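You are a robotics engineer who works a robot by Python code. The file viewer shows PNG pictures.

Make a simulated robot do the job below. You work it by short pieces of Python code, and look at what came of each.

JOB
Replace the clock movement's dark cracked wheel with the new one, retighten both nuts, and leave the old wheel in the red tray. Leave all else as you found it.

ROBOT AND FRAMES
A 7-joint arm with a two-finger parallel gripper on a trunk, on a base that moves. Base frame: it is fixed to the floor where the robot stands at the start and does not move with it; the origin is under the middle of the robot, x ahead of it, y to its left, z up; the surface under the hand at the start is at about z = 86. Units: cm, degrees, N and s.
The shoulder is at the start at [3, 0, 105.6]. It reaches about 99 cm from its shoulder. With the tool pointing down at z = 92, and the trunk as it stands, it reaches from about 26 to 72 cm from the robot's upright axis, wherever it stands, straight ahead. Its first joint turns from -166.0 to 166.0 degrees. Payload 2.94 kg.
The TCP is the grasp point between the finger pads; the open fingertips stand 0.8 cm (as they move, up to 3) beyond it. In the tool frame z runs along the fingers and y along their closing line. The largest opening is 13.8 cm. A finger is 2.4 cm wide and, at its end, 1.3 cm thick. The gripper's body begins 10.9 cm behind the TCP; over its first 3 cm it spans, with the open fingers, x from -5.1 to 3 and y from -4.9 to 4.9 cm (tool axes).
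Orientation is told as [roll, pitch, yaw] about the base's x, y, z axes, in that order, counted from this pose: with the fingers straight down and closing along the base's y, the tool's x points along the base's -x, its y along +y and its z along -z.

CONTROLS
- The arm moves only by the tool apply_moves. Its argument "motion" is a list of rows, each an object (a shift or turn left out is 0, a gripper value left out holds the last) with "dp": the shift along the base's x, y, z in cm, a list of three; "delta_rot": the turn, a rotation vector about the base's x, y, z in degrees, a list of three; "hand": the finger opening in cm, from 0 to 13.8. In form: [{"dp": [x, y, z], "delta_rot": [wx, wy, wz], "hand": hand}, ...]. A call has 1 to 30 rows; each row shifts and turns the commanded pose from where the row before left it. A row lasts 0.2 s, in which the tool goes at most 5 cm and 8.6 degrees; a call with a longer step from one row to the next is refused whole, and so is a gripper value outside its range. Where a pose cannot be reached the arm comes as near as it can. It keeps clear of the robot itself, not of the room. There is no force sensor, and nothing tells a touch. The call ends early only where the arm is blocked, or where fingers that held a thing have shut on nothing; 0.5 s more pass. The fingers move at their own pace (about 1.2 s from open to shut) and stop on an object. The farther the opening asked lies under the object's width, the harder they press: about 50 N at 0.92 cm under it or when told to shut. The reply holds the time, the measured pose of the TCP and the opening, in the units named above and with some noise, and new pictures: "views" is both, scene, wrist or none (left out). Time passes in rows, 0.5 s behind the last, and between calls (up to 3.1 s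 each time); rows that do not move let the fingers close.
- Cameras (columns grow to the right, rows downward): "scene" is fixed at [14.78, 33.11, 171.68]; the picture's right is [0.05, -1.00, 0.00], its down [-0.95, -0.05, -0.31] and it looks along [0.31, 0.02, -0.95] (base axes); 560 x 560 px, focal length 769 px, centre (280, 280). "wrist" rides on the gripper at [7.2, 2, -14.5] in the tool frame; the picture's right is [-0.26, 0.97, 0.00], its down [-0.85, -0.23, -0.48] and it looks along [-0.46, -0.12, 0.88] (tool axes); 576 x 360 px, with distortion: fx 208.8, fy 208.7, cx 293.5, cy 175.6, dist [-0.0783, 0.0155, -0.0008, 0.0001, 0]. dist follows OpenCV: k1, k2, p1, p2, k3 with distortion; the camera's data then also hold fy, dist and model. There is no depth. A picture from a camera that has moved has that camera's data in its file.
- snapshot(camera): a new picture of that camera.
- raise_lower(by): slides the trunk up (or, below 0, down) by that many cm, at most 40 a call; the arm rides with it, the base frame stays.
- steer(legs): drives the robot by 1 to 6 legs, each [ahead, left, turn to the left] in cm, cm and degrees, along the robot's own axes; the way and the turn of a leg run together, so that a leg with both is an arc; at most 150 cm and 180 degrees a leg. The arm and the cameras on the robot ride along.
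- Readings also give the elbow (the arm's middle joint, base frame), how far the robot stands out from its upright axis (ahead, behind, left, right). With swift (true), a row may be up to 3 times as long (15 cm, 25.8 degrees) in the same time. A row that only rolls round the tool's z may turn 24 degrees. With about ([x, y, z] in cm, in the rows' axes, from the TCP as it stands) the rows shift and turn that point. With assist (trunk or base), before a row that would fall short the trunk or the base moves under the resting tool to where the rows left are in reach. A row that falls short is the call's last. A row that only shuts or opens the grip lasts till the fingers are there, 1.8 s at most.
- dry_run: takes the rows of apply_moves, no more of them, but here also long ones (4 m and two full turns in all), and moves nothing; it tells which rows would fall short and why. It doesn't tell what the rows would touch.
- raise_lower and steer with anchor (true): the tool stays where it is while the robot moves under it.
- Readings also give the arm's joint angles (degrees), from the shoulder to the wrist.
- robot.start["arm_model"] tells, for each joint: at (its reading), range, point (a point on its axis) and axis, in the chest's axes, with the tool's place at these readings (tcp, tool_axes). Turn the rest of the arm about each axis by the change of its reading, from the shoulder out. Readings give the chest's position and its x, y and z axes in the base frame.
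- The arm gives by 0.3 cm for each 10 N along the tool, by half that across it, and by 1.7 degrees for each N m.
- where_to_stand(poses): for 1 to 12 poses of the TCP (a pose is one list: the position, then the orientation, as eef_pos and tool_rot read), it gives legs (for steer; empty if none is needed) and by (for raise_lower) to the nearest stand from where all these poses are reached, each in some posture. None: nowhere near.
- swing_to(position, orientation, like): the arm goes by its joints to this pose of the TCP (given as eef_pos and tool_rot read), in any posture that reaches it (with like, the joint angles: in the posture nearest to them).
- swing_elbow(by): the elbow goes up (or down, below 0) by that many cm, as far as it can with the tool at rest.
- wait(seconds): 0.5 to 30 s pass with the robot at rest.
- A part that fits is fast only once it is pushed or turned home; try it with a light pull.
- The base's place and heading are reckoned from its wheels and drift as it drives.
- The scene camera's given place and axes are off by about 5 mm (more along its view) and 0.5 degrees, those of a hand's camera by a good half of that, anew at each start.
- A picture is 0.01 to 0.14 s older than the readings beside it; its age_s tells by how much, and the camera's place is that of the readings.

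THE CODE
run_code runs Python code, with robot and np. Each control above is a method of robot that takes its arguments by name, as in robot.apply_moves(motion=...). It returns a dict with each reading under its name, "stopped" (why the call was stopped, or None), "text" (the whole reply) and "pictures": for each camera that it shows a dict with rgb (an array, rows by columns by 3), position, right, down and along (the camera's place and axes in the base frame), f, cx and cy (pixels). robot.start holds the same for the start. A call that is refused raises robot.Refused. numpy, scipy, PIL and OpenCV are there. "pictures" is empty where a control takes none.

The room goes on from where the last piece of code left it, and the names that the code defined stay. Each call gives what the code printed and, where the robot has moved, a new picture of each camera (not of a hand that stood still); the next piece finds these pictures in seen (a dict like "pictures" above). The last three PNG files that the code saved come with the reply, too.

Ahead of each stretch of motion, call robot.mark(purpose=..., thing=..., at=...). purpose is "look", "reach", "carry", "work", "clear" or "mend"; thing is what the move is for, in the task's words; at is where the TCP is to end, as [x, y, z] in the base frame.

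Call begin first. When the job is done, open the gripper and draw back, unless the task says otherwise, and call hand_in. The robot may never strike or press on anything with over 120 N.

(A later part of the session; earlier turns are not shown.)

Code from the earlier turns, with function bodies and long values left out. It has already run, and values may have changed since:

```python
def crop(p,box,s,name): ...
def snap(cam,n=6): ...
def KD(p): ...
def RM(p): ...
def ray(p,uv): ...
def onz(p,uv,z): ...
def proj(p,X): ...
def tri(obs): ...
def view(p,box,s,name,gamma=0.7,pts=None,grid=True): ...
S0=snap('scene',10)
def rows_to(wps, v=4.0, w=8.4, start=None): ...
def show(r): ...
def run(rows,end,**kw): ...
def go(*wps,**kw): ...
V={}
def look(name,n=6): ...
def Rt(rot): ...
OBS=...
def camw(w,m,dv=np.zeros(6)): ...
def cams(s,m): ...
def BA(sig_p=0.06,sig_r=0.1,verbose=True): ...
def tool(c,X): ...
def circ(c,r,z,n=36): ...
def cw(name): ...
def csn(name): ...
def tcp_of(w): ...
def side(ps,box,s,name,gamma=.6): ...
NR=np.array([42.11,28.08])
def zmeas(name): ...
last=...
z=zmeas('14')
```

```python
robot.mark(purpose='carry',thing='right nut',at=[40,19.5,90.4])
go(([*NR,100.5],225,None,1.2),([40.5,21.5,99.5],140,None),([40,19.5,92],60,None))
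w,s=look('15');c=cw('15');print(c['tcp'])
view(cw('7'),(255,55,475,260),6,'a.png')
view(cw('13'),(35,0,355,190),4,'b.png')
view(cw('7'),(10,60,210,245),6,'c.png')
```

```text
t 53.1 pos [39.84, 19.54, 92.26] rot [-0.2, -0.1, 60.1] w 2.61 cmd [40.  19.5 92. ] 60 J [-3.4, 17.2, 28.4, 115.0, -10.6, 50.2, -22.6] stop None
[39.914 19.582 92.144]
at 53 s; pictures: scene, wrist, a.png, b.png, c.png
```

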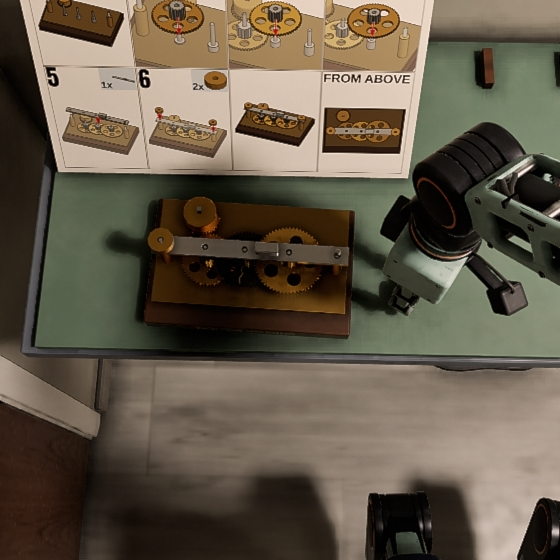

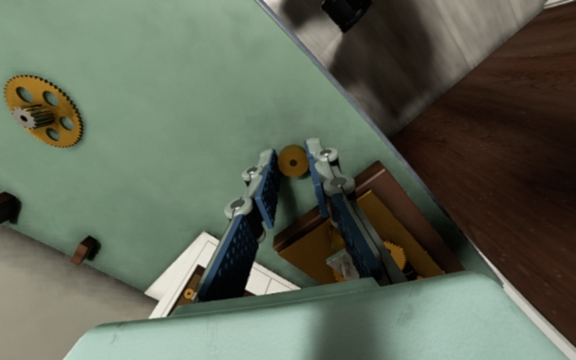

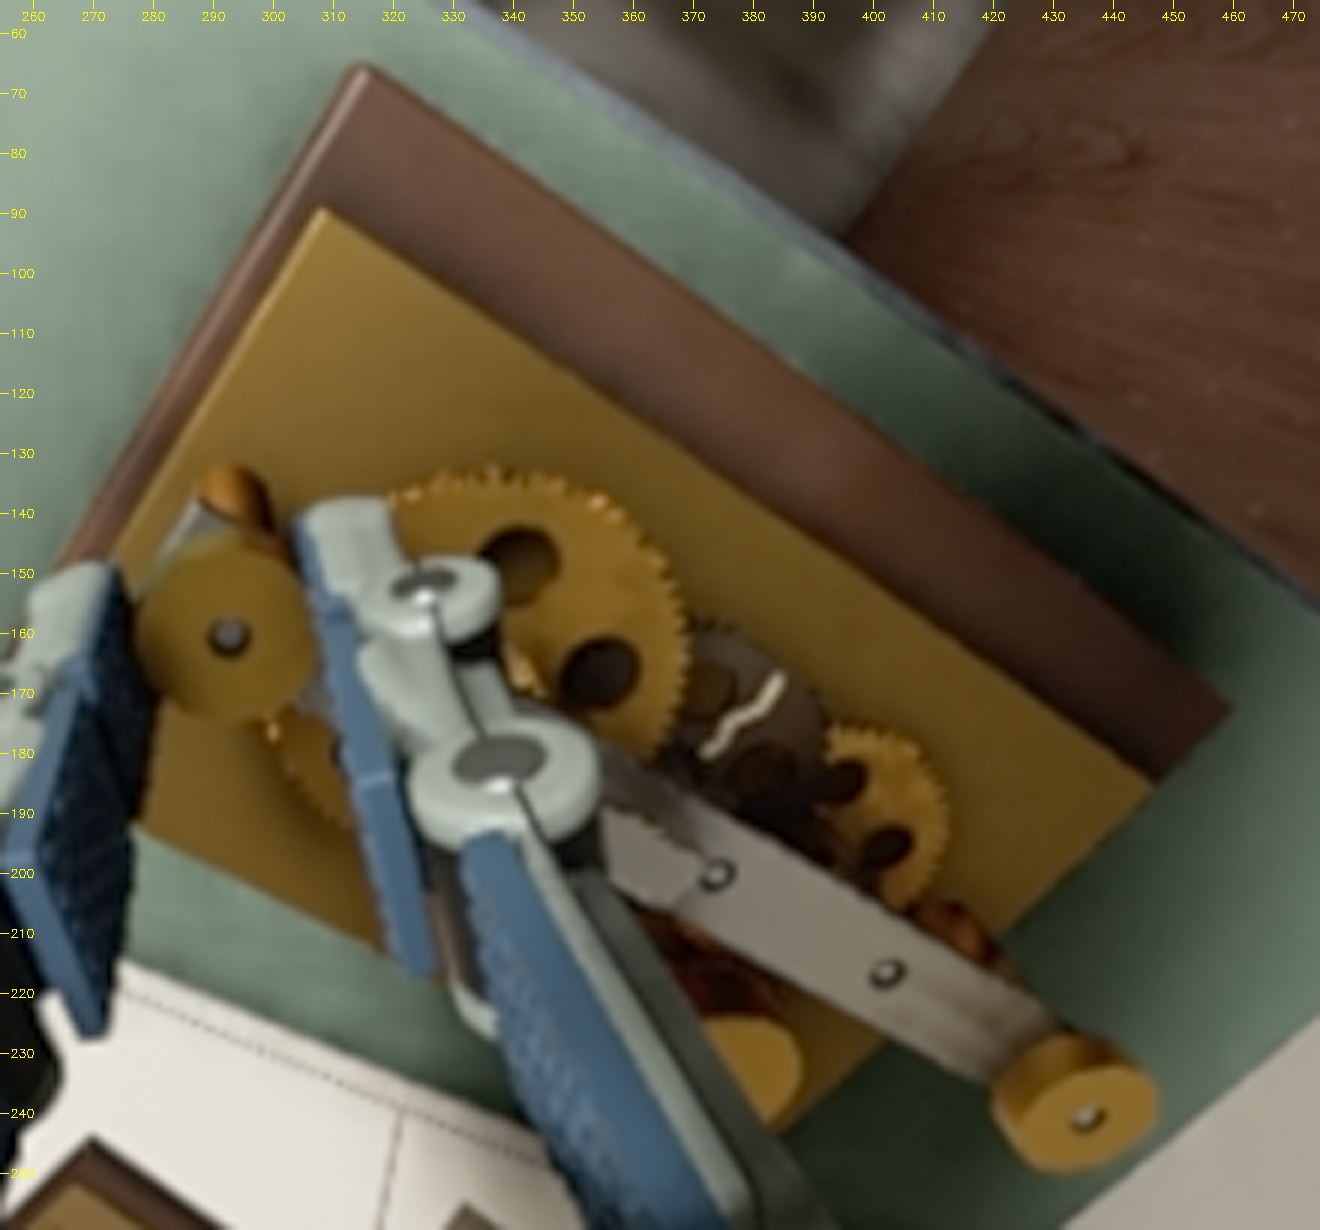

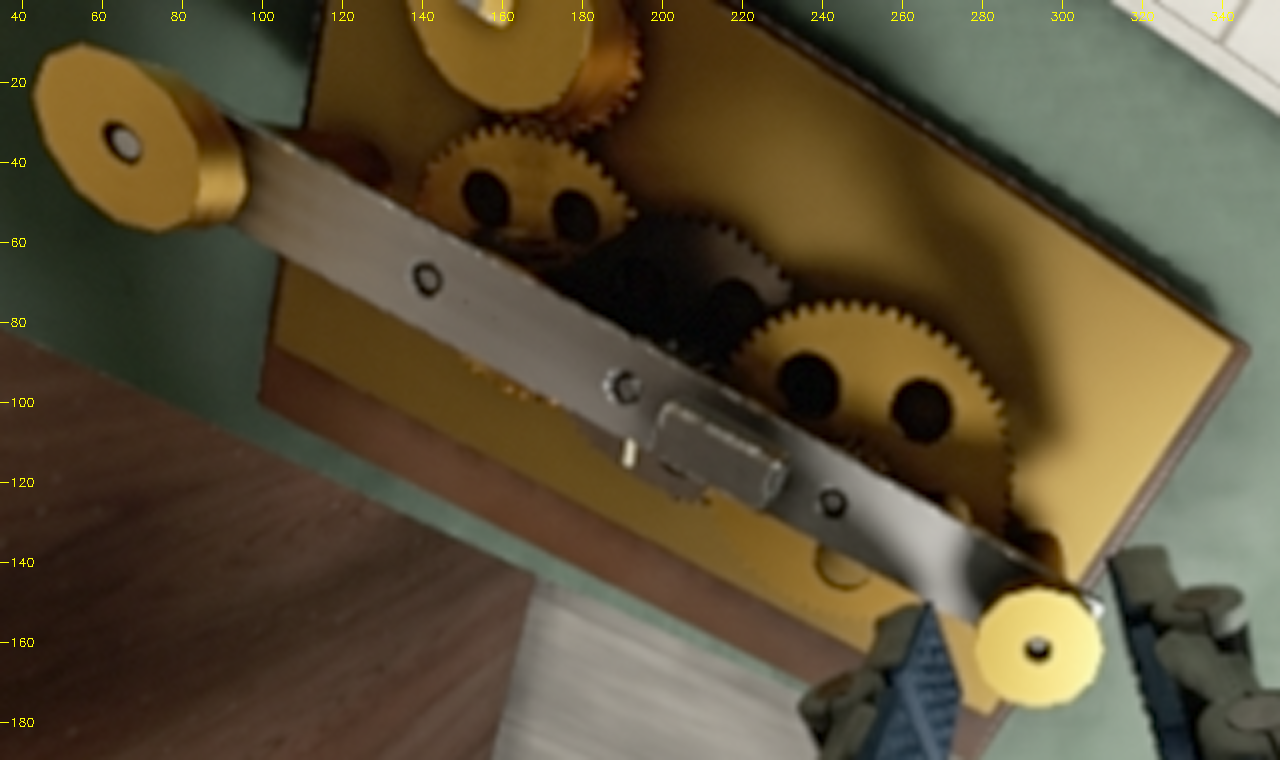

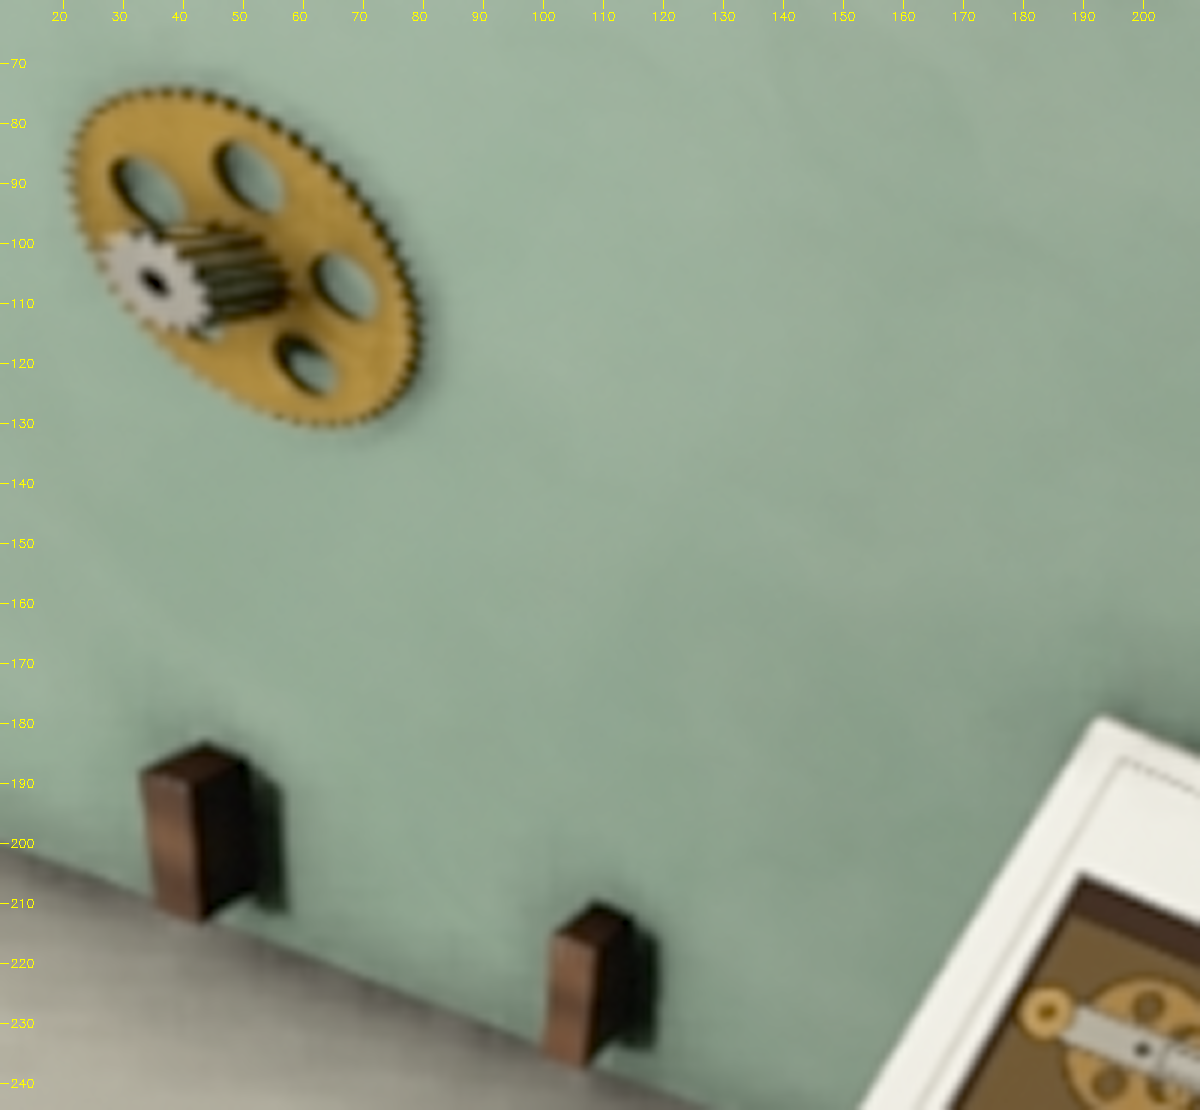

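```python
def add(v,d):
    for n,uv in d.items(): OBS.setdefault(n,{})[v]=uv
def px(box,s,x,y): return (box[0]+x/s-.5+.5/s, box[1]+y/s-.5+.5/s)
f=lambda x,y:px((225,0),5,x,y)
add('4',{'studR':(292.7,160.4),'a1':f(1000,92),'a2':f(773,325),'a3':f(548,557),'plate_nr':f(115,584),'h1':f(415,477),'h2':f(549,398),'barrel':f(1186,284)})
f=lambda x,y:px((70,50),5,x,y)
add('5',{'studR':(292.7,159.7),'studL':f(116,613),'a1':f(381,570),'a2':f(591,554),'a3':f(835,538),'plate_nr':f(1189,645),'plate_fr':f(1165,79),'barrel':f(262,300)})
f=lambda x,y:px((255,55),6,x,y)
add('7',{'studR':f(229,635),'studL':f(1087,1116),'a1':f(886,973),'a2':f(716,876),'plate_nr':f(321,205),'plate_nl':f(1156,786),'h2':f(601,673)})
f=lambda x,y:px((10,60),6,x,y)
add('7',{'new':f(153,282),'sheet_r':f(1100,713),'pic_nr':f(1080,872),'pic_nut':f(1046,1012),'rest1_nr':f(139,770),'rest2_nr':f(552,932),'rest1_b':f(206,741),'rest2_b':f(598,900)})
add('2',{'rest1_b':(549,122.3),'rest2_b':(521.7,75.9)})
f=lambda x,y:px((35,0),4,x,y)
add('13',{'studL':f(124,144),'a1':f(428,279),'a2':f(627,387),'a3':f(833,503),'plate_fr':f(1234,346),'plate_nl':f(272,344)})
add('S',{'barrel':(198.5,208)});add('0',{'barrel':(473.5,120.5)})
MW,MS,C,X=BA(0.05,0.08);CS=C['S']
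c=C['3']; print(proj(c,[c['tcp']+c['T']@[0,0,z] for z in (1,2,3)]))
for k in '457': print(tool(C[k],X['studR']))
view(csn('15'),(310,225,370,285),14,'a.png')
```

```text
mount [-0.16   0.04   0.275  0.042 -0.252 -0.214] [0.053 0.039 0.213 0.057 0.085 0.226]
scene [-0.289 -0.186  0.31  -0.056  0.213 -0.349] fing [1.053 2.842] [0.082 0.16 ]
0 [-0.016  0.022  0.029  0.059  0.056 -0.01 ] [ 40.253  16.284 109.837]
1 [ 0.053  0.011  0.006 -0.    -0.032 -0.004] [ 42.328  26.137 107.508]
13 [-0.047  0.124 -0.03  -0.011  0.024 -0.04 ] [42.172 28.249 98.243]
2 [ 0.065 -0.05  -0.013  0.049 -0.008  0.028] [ 42.609  28.493 102.424]
3 [ 0.017 -0.035 -0.064 -0.051  0.005  0.063] [42.147 28.019 98.082]
4 [-0.034 -0.053  0.026 -0.015  0.011  0.03 ] [42.033 28.083 97.976]
5 [-0.035  0.03   0.009  0.015 -0.013 -0.001] [42.196 28.109 98.008]
7 [ 0.011 -0.006  0.022 -0.007 -0.076 -0.05 ] [42.112 27.982 98.066]
studL [42.581 46.833 96.007] [0.085 0.09  0.23 ] {'S': 0.02, '0': 0.19, '2': 0.42, '5': 0.34, '7': 0.43, '13': 0.39}
studR [42.12  28.06  96.017] [0.028 0.028 0.23 ] {'S': 0.15, '0': 0.34, '1': 0.1, '2': 0.24, '3': 0.38, '4': 0.13, '5': 0.4, '7': 0.78}
a1 [42.466 42.202 94.645] [0.067 0.072 0.232] {'S': 0.26, '0': 0.12, '2': 0.25, '3': 0.21, '4': 0.58, '5': 0.48, '7': 0.17, '13': 0.22}
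a2 [42.374 37.957 94.634] [0.052 0.055 0.232] {'S': 0.13, '0': 0.44, '1': 0.19, '2': 0.05, '3': 0.15, '4': 0.25, '5': 0.23, '7': 0.26, '13': 0.27}
a3 [42.241 33.215 94.636] [0.037 0.039 0.232] {'S': 0.18, '0': 0.54, '1': 0.29, '2': 0.29, '3': 0.17, '4': 0.07, '5': 0.23, '13': 0.24}
plate_nl [37.434 48.287 90.237] [0.093 0.1   0.243] {'S': 0.06, '0': 0.18, '2': 0.35, '3': 0.45, '7': 0.37, '13': 0.07}
plate_nr [36.926 26.798 90.235] [0.037 0.039 0.242] {'S': 0.14, '0': 0.62, '1': 0.13, '2': 0.25, '4': 0.32, '5': 0.58, '7': 0.53}
plate_fr [49.26  26.479 90.234] [0.041 0.043 0.244] {'S': 0.59, '1': 0.32, '2': 0.13, '5': 0.17, '13': 0.34}
h1 [40.061 32.573 92.117] [0.039 0.04  0.241] {'S': 0.03, '0': 0.07, '1': 0.18, '2': 0.29, '3': 0.31, '4': 0.07}
h2 [40.982 35.127 92.062] [0.048 0.05  0.248] {'S': 0.2, '0': 0.3, '1': 0.07, '4': 0.19, '7': 0.02}
new [53.88   0.254 89.351] [0.136 0.148 0.263] {'0': 0.05, '1': 0.12, '2': 0.11, '7': 0.04}
sheet_r [54.688 19.355 87.809] [0.086 0.074 0.266] {'0': 0.1, '2': 0.44, '7': 0.49}
pic_nr [56.396 20.824 90.89 ] [0.083 0.069 0.253] {'S': 0.44, '0': 0.19, '2': 0.13, '7': 0.17}
pic_fr [59.301 20.913 96.069] [0.094 0.082 0.246] {'S': 0.04, '0': 0.12, '1': 0.2, '2': 0.08}
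pic_nl [56.077 29.851 91.058] [0.081 0.068 0.273] {'0': 0.28, '1': 0.18, '2': 0.12}
pic_nut [57.824 21.651 93.445] [0.083 0.072 0.244] {'S': 0.14, '0': 0.15, '2': 0.16, '7': 0.02}
rest2_nr [67.708  8.807 88.838] [0.156 0.133 0.264] {'S': 0.14, '0': 1.03, '2': 0.06, '7': 0.07}
rest1_nr [67.85  -1.046 88.962] [0.197 0.19  0.276] {'0': 0.28, '1': 0.12, '2': 0.19, '7': 0.32}
barrel [47.434 43.393 93.321] [0.078 0.086 0.24 ] {'4': 0.17, '5': 0.09, 'S': 0.23, '0': 0.55}
rest1_b [67.816 -0.989 87.53 ] [0.209 0.215 0.294] {'7': 0.16, '2': 0.19}
rest2_b [67.549  8.99  87.539] [0.176 0.161 0.288] {'7': 0.19, '2': 0.17}
[[292.007 164.351]
 [292.076 159.26 ]
 [292.139 154.652]]
[-0.088  0.035  1.959]
[-0.084  0.028  1.991]
[-0.075  0.054  2.048]
at 53 s; pictures: a.png
```

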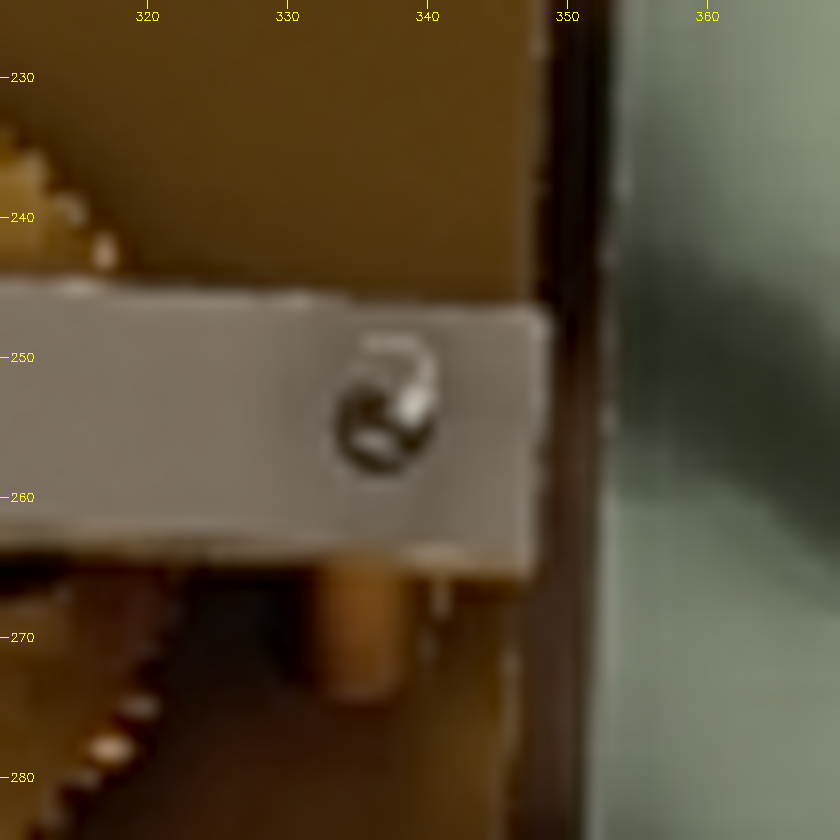

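```python
go(([40,19.5,90.8],45,None,0.8),([40,19.5,90.15],45,None,0.3))
z=zmeas('16')
side([V[k][0] for k in ('14','15','16')],(262,128,324,190),8,'a.png')
```

```text
t 54.3 pos [39.93, 19.53, 90.47] rot [-0.1, 0.0, 45.1] w 2.61 cmd [40.   19.5  90.15] 45 J [-6.3, 18.6, 24.9, 115.7, -10.6, 47.8, -7.9] stop None
  tcp [40.004 19.521 90.492]
at 54 s; pictures: scene, wrist, a.png
```

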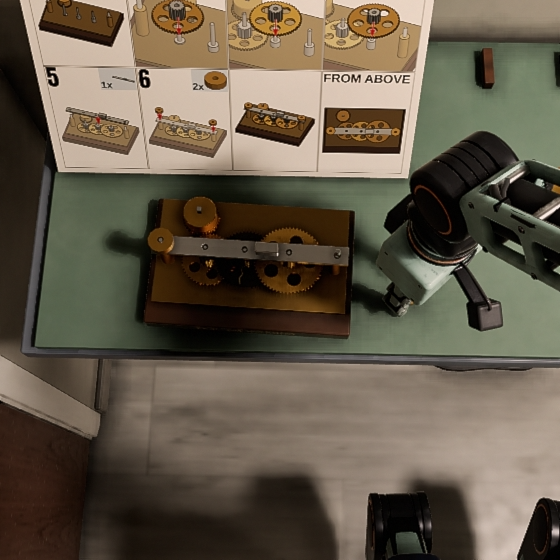

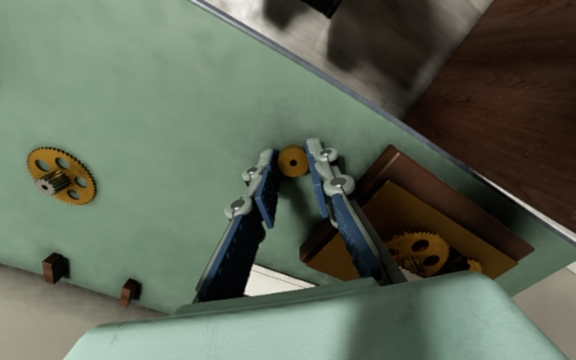

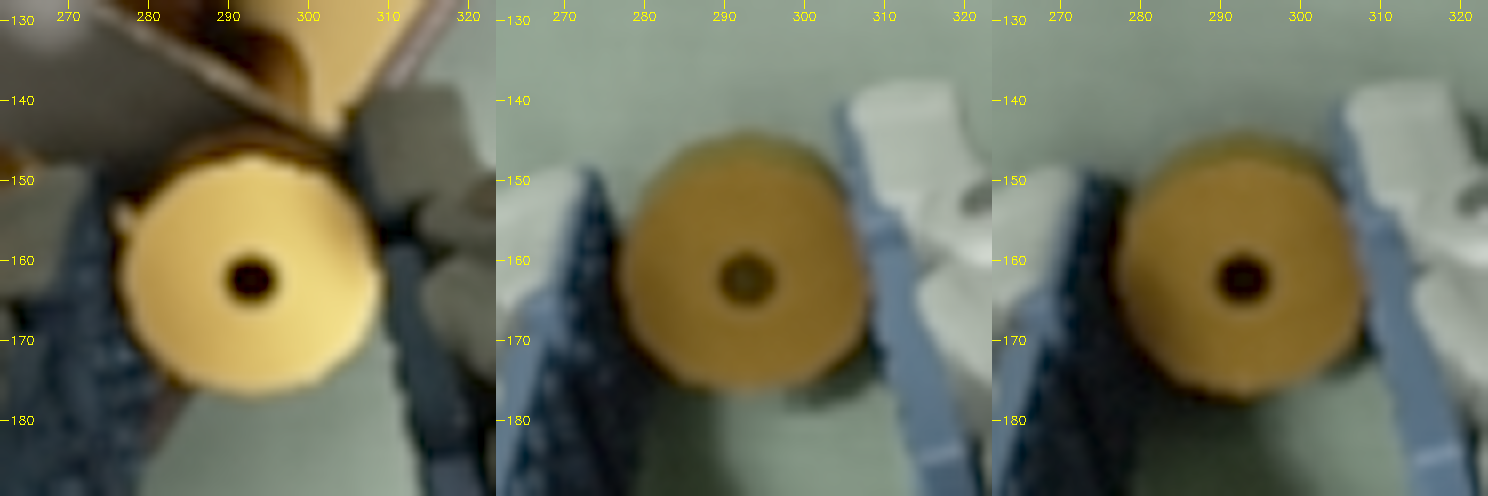

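```python
robot.mark(purpose='clear',thing='right nut',at=[40,19.5,93])
go(([40,19.5,90.4],45,None),(None,None,4.0),([40,19.5,93],40,None,2))
NL=np.array([42.58,46.83])
robot.mark(purpose='reach',thing='left nut',at=[*NL,98.0])
go(([40.3,22,101.5],0,None),([42.4,44.5,101.5],-95,None),([*NL,100],-112,None),([*NL,98.0],-120,None,1.0))
z=zmeas('17');c=cw('17')
view(c,(235,105,355,215),9,'a.png',pts=np.r_[circ(X['studL'],1.35,96.01),[X['studL']]])
view(csn('17'),(370,270,440,330),10,'b.png',pts=circ([40,19.5],1.35,88.45))
```

```text
t 55.7 pos [39.96, 19.35, 93.08] rot [0.0, -0.1, 40.1] w 4.06 cmd [40.  19.5 93. ] 40 J [-6.1, 15.8, 24.6, 114.3, -8.3, 51.5, -5.1] stop None
t 60.5 pos [42.5, 46.92, 98.01] rot [-0.1, -0.1, -120.0] w 4.06 cmd [42.58 46.83 98.  ] -120 J [-48.1, 41.9, 3.4, 61.8, -2.3, 76.4, 171.1] stop None
  tcp [42.487 46.969 97.973]
at 61 s; pictures: scene, wrist, a.png, b.png
```

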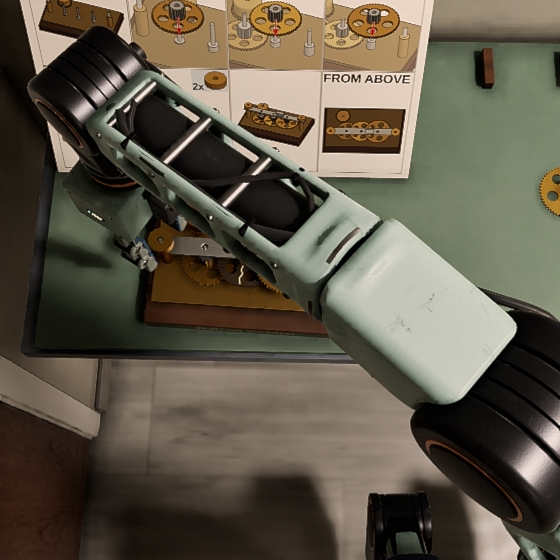

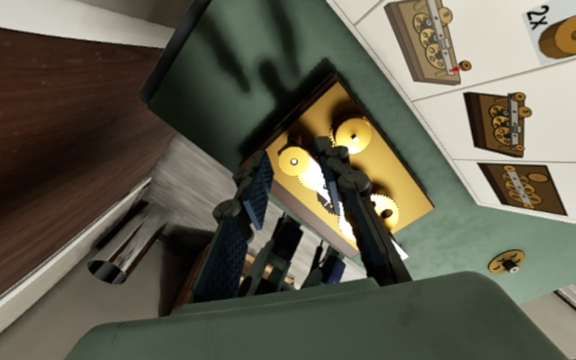

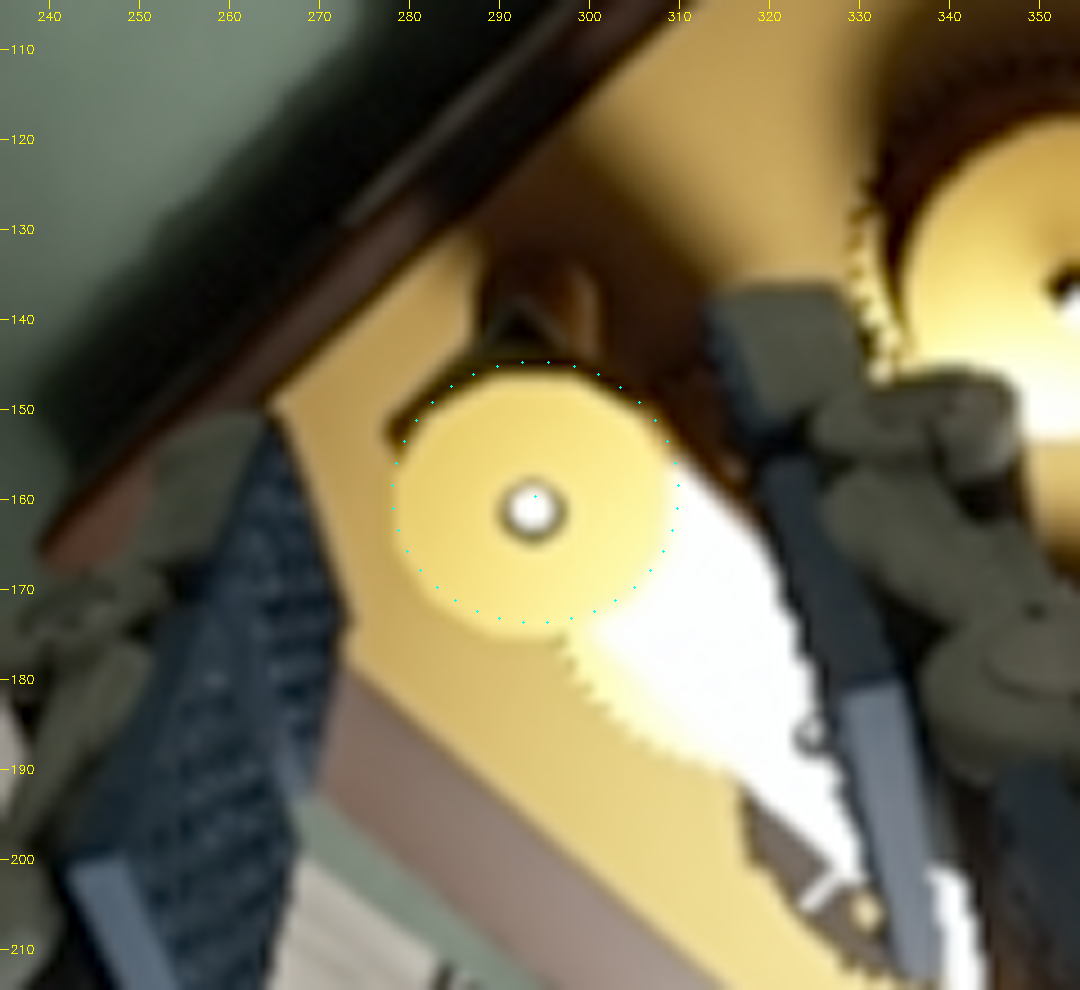

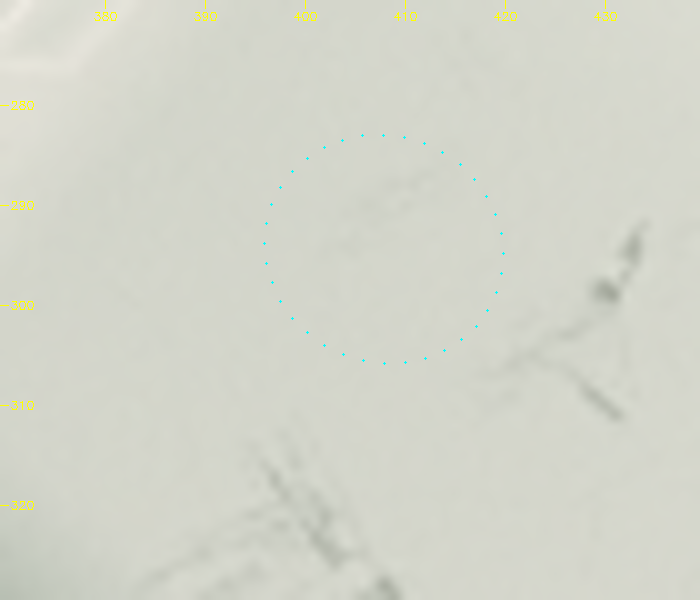

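```python
print(onz(c,(293.7,161.1),96.01),c['tcp'])
NL=np.array([42.55,46.74])
robot.mark(purpose='work',thing='left nut (unscrew)',at=[*NL,98.7])
go(([*NL,97.98],None,None),(None,None,1.9),(None,-100,None,10),(None,50,None),([*NL,98.15],58,None),(None,240,None,23))
z=zmeas('18')
go(([*NL,98.06],None,None),(None,None,3.7),(None,-120,None,23.5))
go((None,None,1.9),([*NL,98.4],-112,None),(None,240,None,23.5))
z=zmeas('19')
side([V[k][0] for k in ('17','18','19')],(270,128,316,184),11,'a.png')
```

```text
[42.471 46.762 96.01 ] [42.487 46.969 97.973]
t 65.6 pos [42.49, 46.87, 98.1] rot [0.0, -0.1, -119.7] w 2.69 cmd [42.55 46.74 98.15] 240 J [-19.9, 57.9, 69.3, 61.9, -52.4, 89.3, -164.8] stop None
  tcp [42.505 46.92  98.072]
t 69.8 pos [42.52, 46.72, 98.03] rot [-0.4, 0.1, -120.3] w 3.68 cmd [42.55 46.74 98.06] -120 J [-47.9, 41.6, 3.3, 62.2, -1.9, 76.2, 170.9] stop None
t 74.1 pos [42.59, 46.9, 98.2] rot [0.1, 0.2, -119.5] w 2.7 cmd [42.55 46.74 98.4 ] 240 J [-20.1, 57.5, 68.7, 61.8, -52.0, 88.9, -165.1] stop None
  tcp [42.646 46.897 98.088]
at 74 s; pictures: scene, wrist, a.png
```

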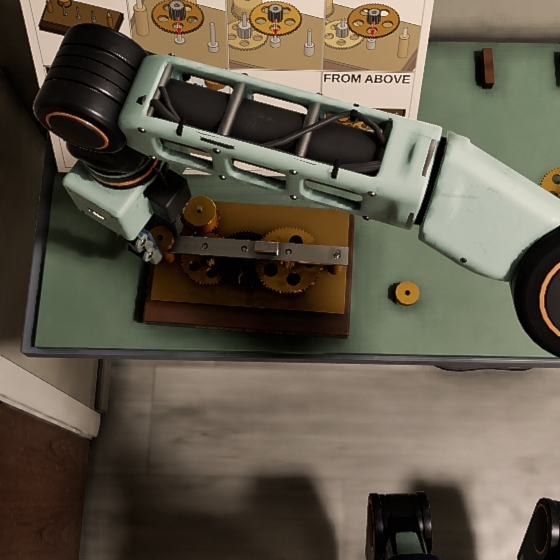

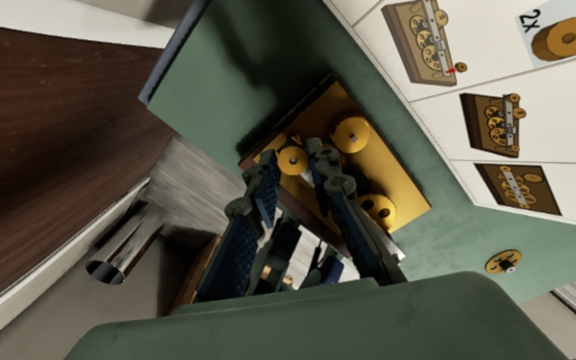

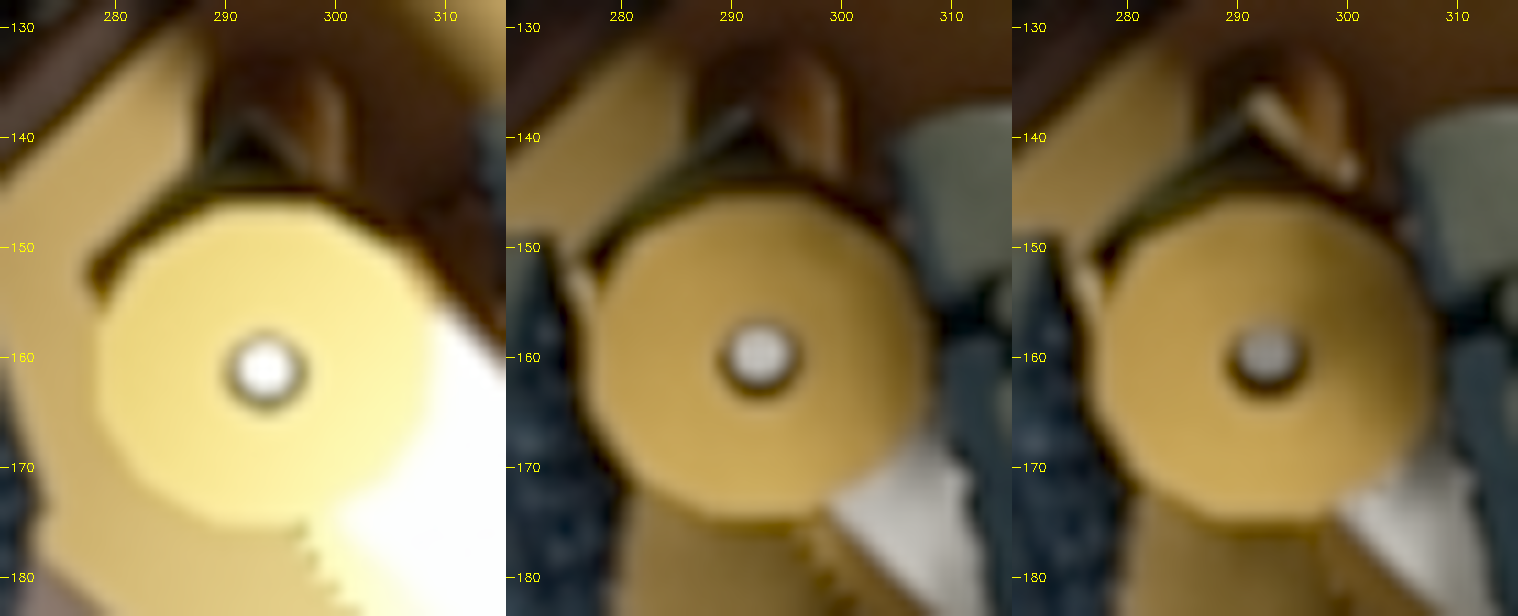

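```python
side([S0,V['19'][1]],(135,185,365,345),3,'a.png')
view(csn('19'),(135,185,385,345),5,'b.png',pts=[X[k] for k in('studL','studR','a1','a2','a3','plate_nl','plate_nr','barrel')])
```

```text
at 74 s; pictures: a.png, b.png
```

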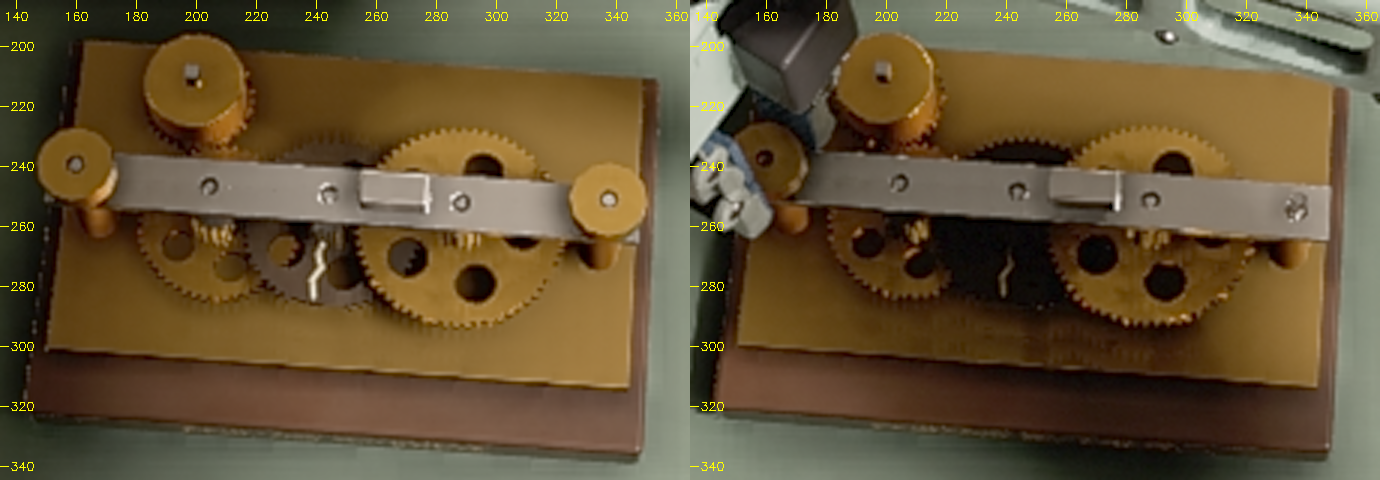

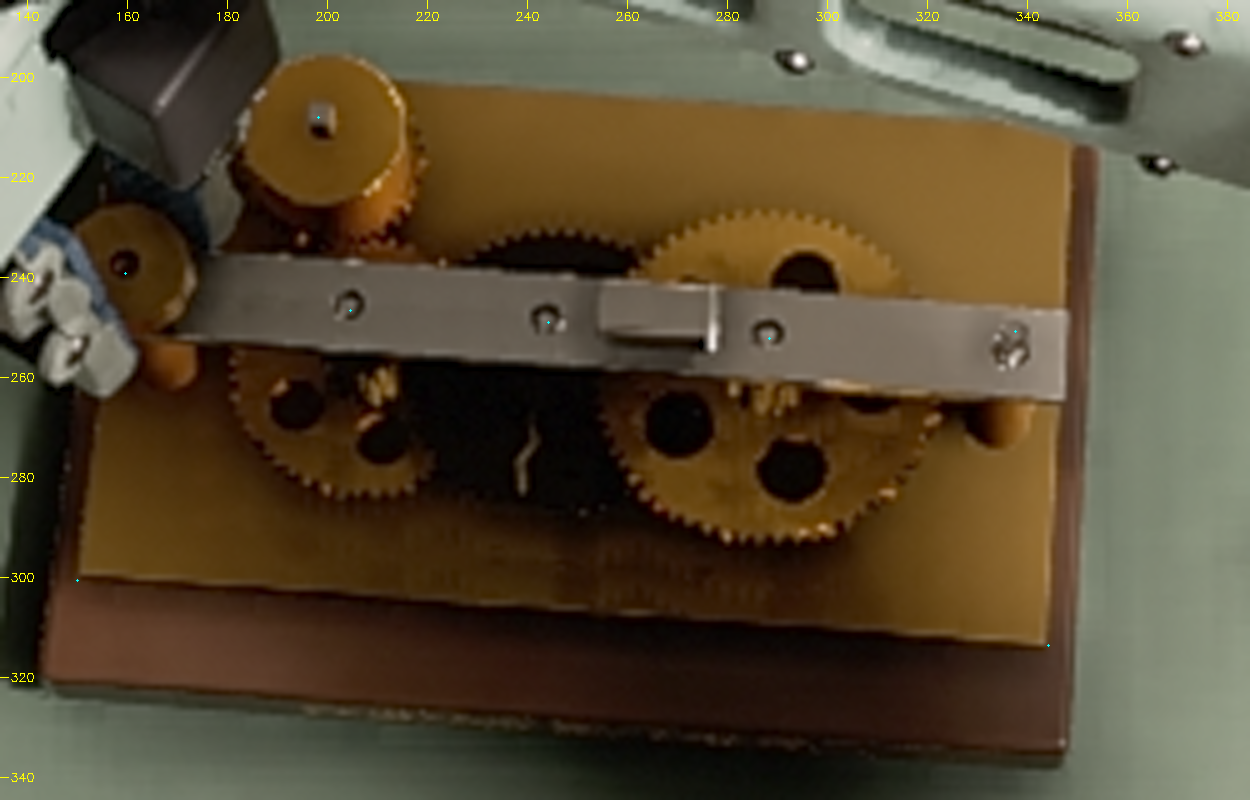

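```python
NL=np.array([42.58,46.78])
for zz in (98.14,98.22):
    go(([*NL,zz],None,None),(None,None,3.7),(None,-120,None,23.5))
    go((None,None,1.9),(None,60,None,23),([*NL,zz+.08],68,None),(None,240,None,23))
z=zmeas('20')
go(([*NL,98.32],None,None),(None,None,3.7),(None,-120,None,23.5))
z=zmeas('21')
go((None,None,1.9),([*NL,98.62],-112,None),(None,80,None,23))
z=zmeas('22')
side([V[k][0] for k in ('20','21','22')],(270,128,316,184),11,'a.png')
view(csn('20'),(135,185,385,345),5,'b.png',pts=[X[k] for k in('studL','studR','a1','a2','a3','plate_nl','plate_nr','barrel')])
```

```text
t 78.4 pos [42.61, 46.86, 97.98] rot [-0.1, -0.1, -120.2] w 3.68 cmd [42.58 46.78 98.14] -120 J [-48.4, 41.9, 2.5, 61.4, -1.6, 76.8, 170.8] stop None
t 83.0 pos [42.54, 46.78, 98.23] rot [0.2, 0.1, -119.8] w 2.71 cmd [42.58 46.78 98.22] 240 J [-20.2, 57.4, 68.4, 61.7, -51.7, 89.0, -165.2] stop None
t 87.2 pos [42.63, 46.87, 98.07] rot [-0.1, -0.2, -120.0] w 3.66 cmd [42.58 46.78 98.22] -120 J [-47.6, 41.8, 3.9, 61.9, -2.5, 76.5, 171.2] stop None
t 91.6 pos [42.54, 46.83, 98.21] rot [0.0, -0.1, -120.1] w 2.68 cmd [42.58 46.78 98.3 ] 240 J [-20.3, 57.2, 68.1, 61.6, -51.2, 89.2, -165.0] stop None
  tcp [42.601 46.808 98.254]
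t 95.9 pos [42.72, 46.83, 98.29] rot [-0.1, -0.2, -120.1] w 3.67 cmd [42.58 46.78 98.32] -120 J [-48.0, 41.9, 3.3, 61.2, -2.2, 77.3, 171.0] stop None
  tcp [42.702 46.849 98.284]
t 99.1 pos [42.6, 46.88, 98.63] rot [0.0, 0.0, 80.1] w 2.68 cmd [42.58 46.78 98.62] 80 J [-29.1, 47.3, 42.0, 61.2, -29.9, 81.4, -14.7] stop None
  tcp [42.637 46.842 98.55 ]
at 99 s; pictures: scene, wrist, a.png, b.png
```

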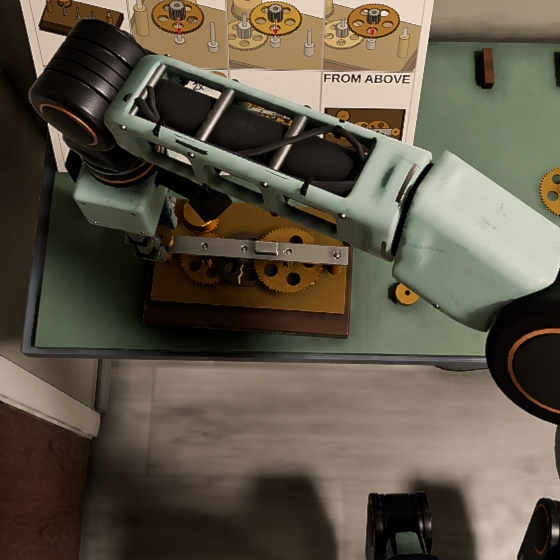

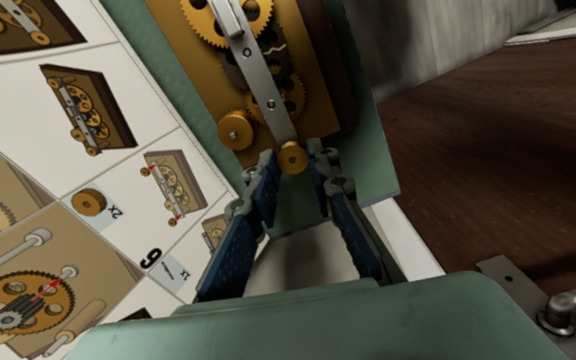

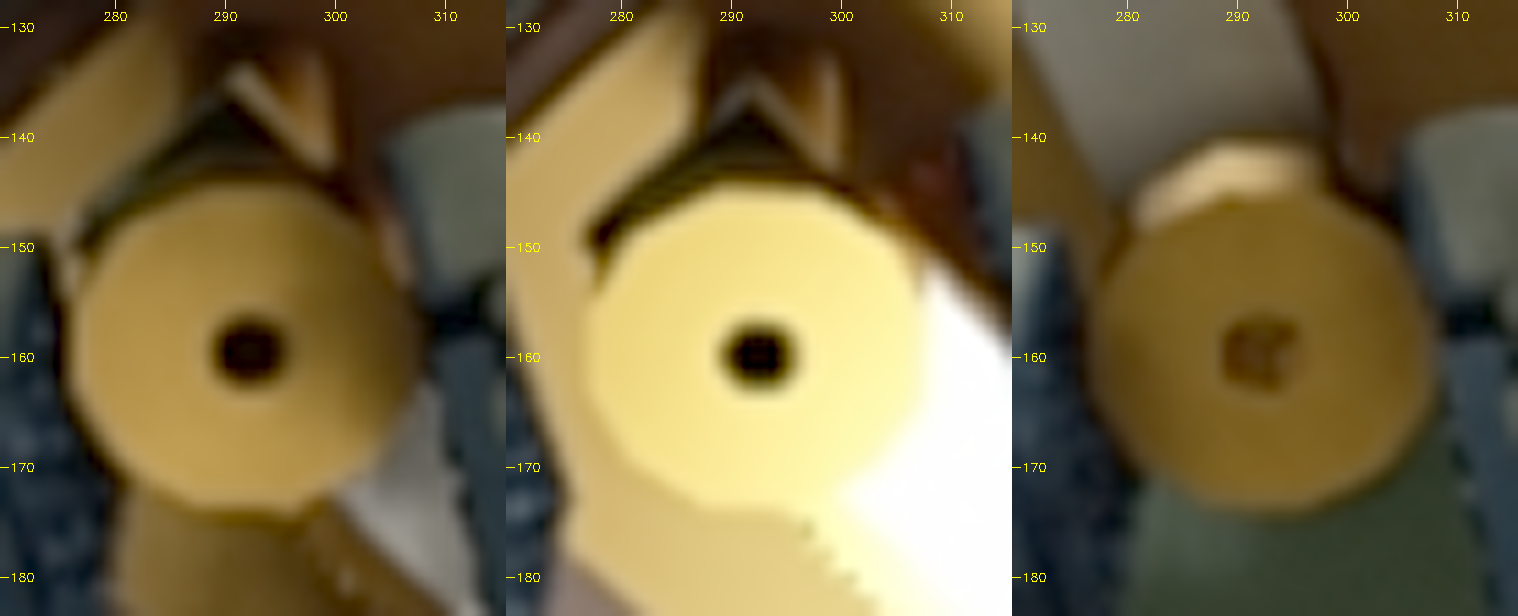

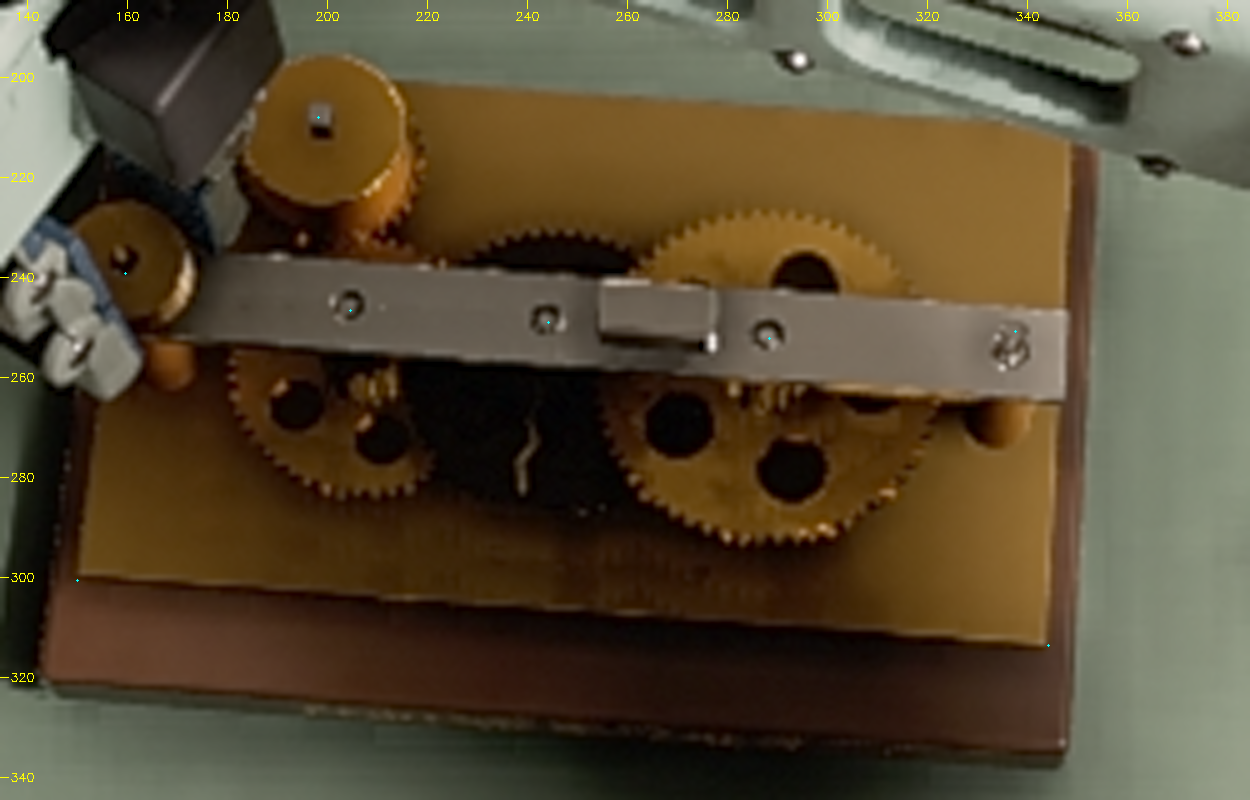

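```python
robot.mark(purpose='carry',thing='left nut',at=[46.5,19.5,90.45])
go(([*NL,99.1],104,None,0.2))
z=zmeas('23')
side([V[k][0] for k in ('22','23')],(255,100,335,184),9,'a.png')
side([V[k][1] for k in ('20','23')],(130,225,250,335),6,'b.png')
```

```text
t 100.0 pos [42.69, 46.88, 99.07] rot [-0.1, 0.1, 104.0] w 2.68 cmd [42.58 46.78 99.1 ] 104 J [-27.7, 48.2, 45.8, 60.6, -32.7, 82.9, -37.2] stop None
  tcp [42.676 46.856 99.012]
at 100 s; pictures: scene, wrist, a.png, b.png
```

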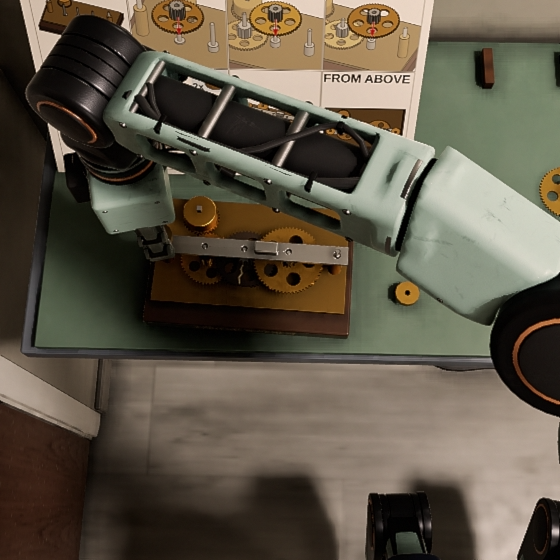

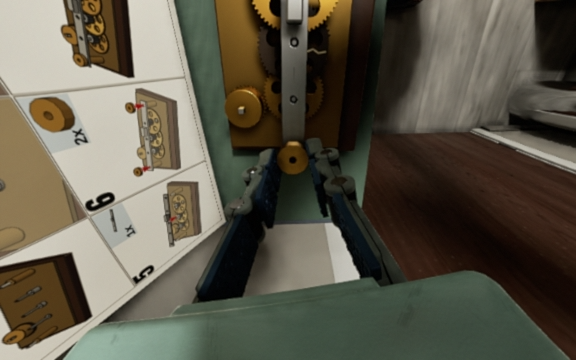

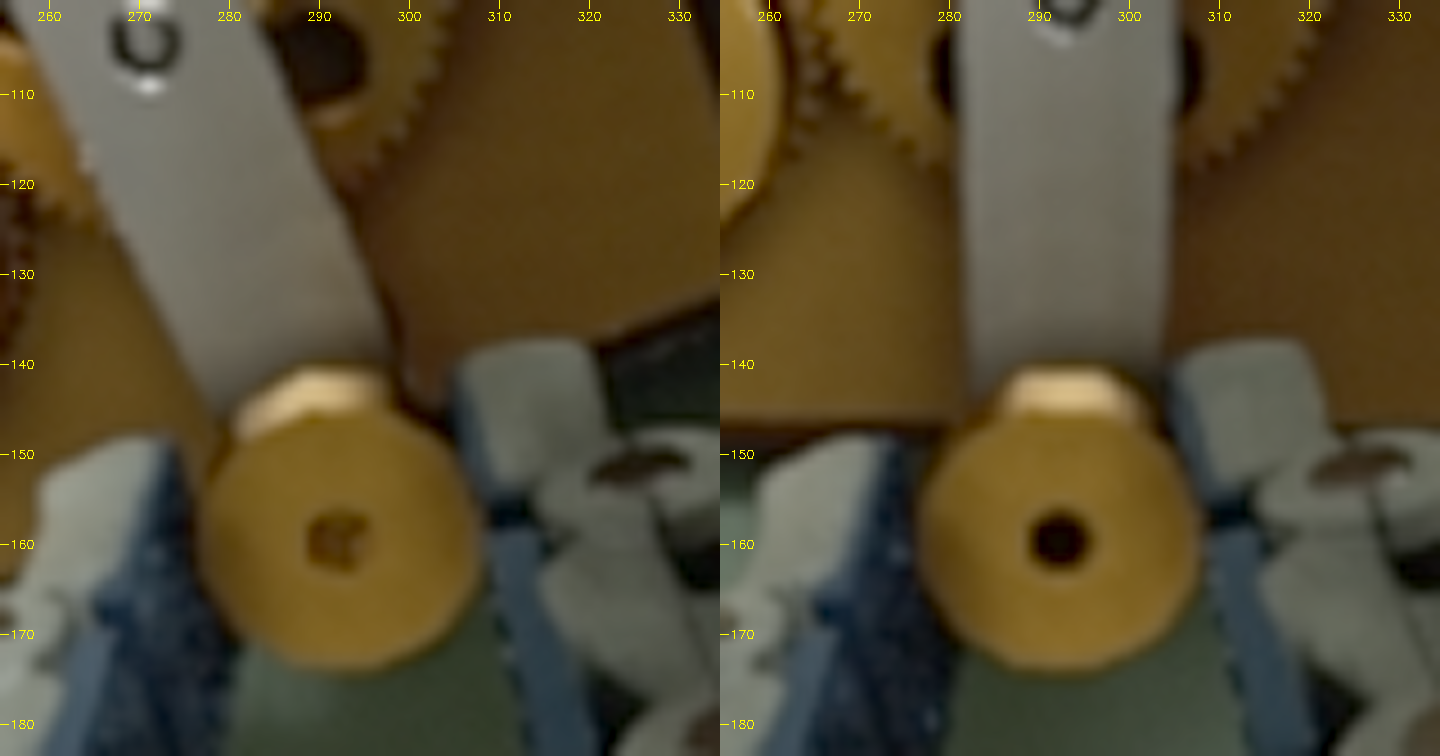

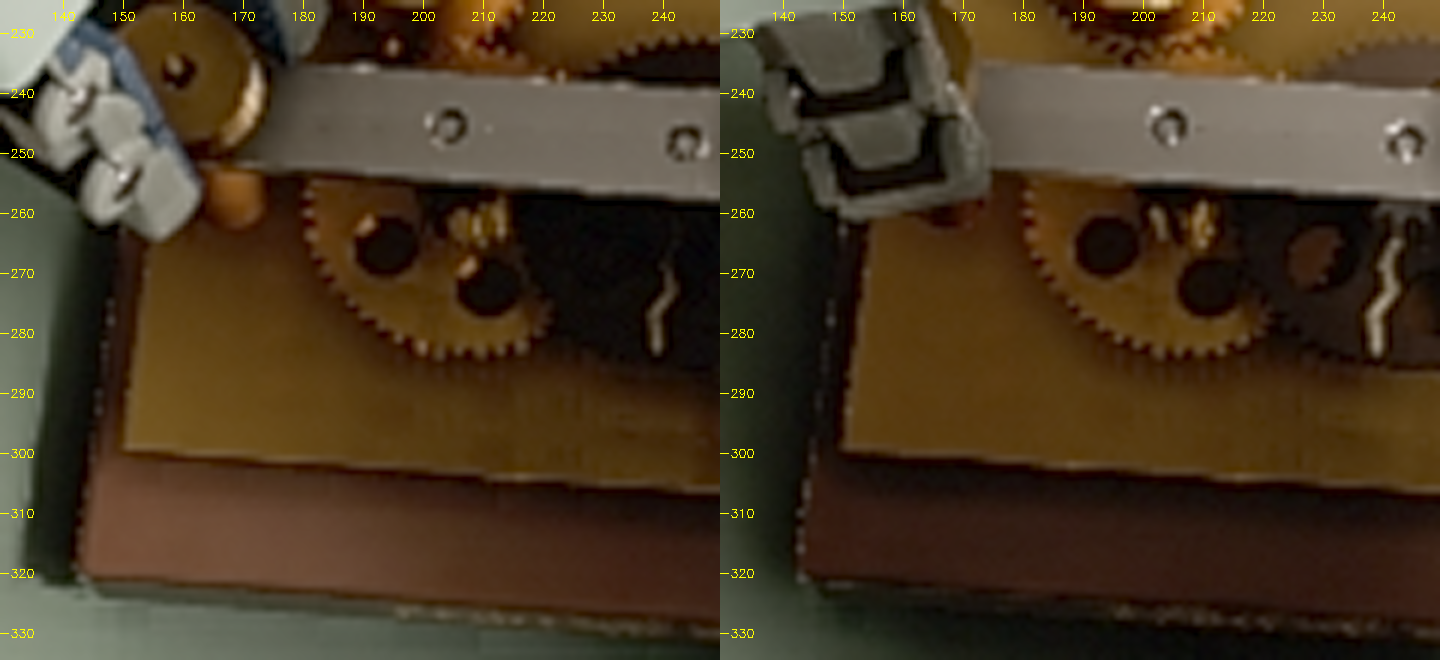

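```python
go(([*NL,101],104,None,1.2),([45.5,23,100.5],90,None),([46.5,19.5,95],88.3,None,3),([46.5,19.5,91],88.3,None,1.5),([46.5,19.5,90.3],88.3,None,0.35))
z=zmeas('24')
f4=lambda x,y:px((225,0),5,x,y); f5=lambda x,y:px((70,50),5,x,y); f3=lambda x,y:px((95,0),6,x,y)
print(tri([(C['4'],f4(594,487)),(C['5'],f5(752,599)),(C['3'],f3(797,679)),(CS,(276.5,253.3))]))
print(tri([(C['4'],f4(645,534)),(C['5'],f5(747,539)),(C['3'],f3(826,626)),(CS,(277.3,242.8))]))
print(tri([(C['4'],f4(761,412)),(C['5'],f5(621,545)),(C['3'],f3(682,500)),(CS,(255.3,241.6))]))
print(tri([(C['4'],f4(709,367)),(C['5'],f5(627,604)),(C['3'],f3(647,551)),(CS,(254.7,252))]))
view(csn('24'),(135,185,365,345),6,'a.png',pts=[X[k] for k in('studL','studR','a1','a2','a3','plate_nl','plate_nr','barrel')])
view(cw('23'),(215,0,375,170),7,'b.png')
```

```text
t 103.4 pos [46.62, 19.66, 90.66] rot [-0.1, 0.1, 88.3] w 2.68 cmd [46.5 19.5 90.3] 88.3 J [10.5, 31.8, 45.4, 103.6, -27.2, 55.9, -42.0] stop None
  tcp [46.573 19.657 90.617]
(array([41.737, 34.474, 95.725]), [0.029, 0.144, 0.136, 0.071])
(array([42.791, 34.435, 95.818]), [0.043, 0.076, 0.084, 0.018])
(array([42.861, 36.762, 95.666]), [0.076, 0.041, 0.065, 0.031])
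(array([41.828, 36.808, 95.633]), [0.069, 0.175, 0.154, 0.097])
at 103 s; pictures: scene, wrist, a.png, b.png
```

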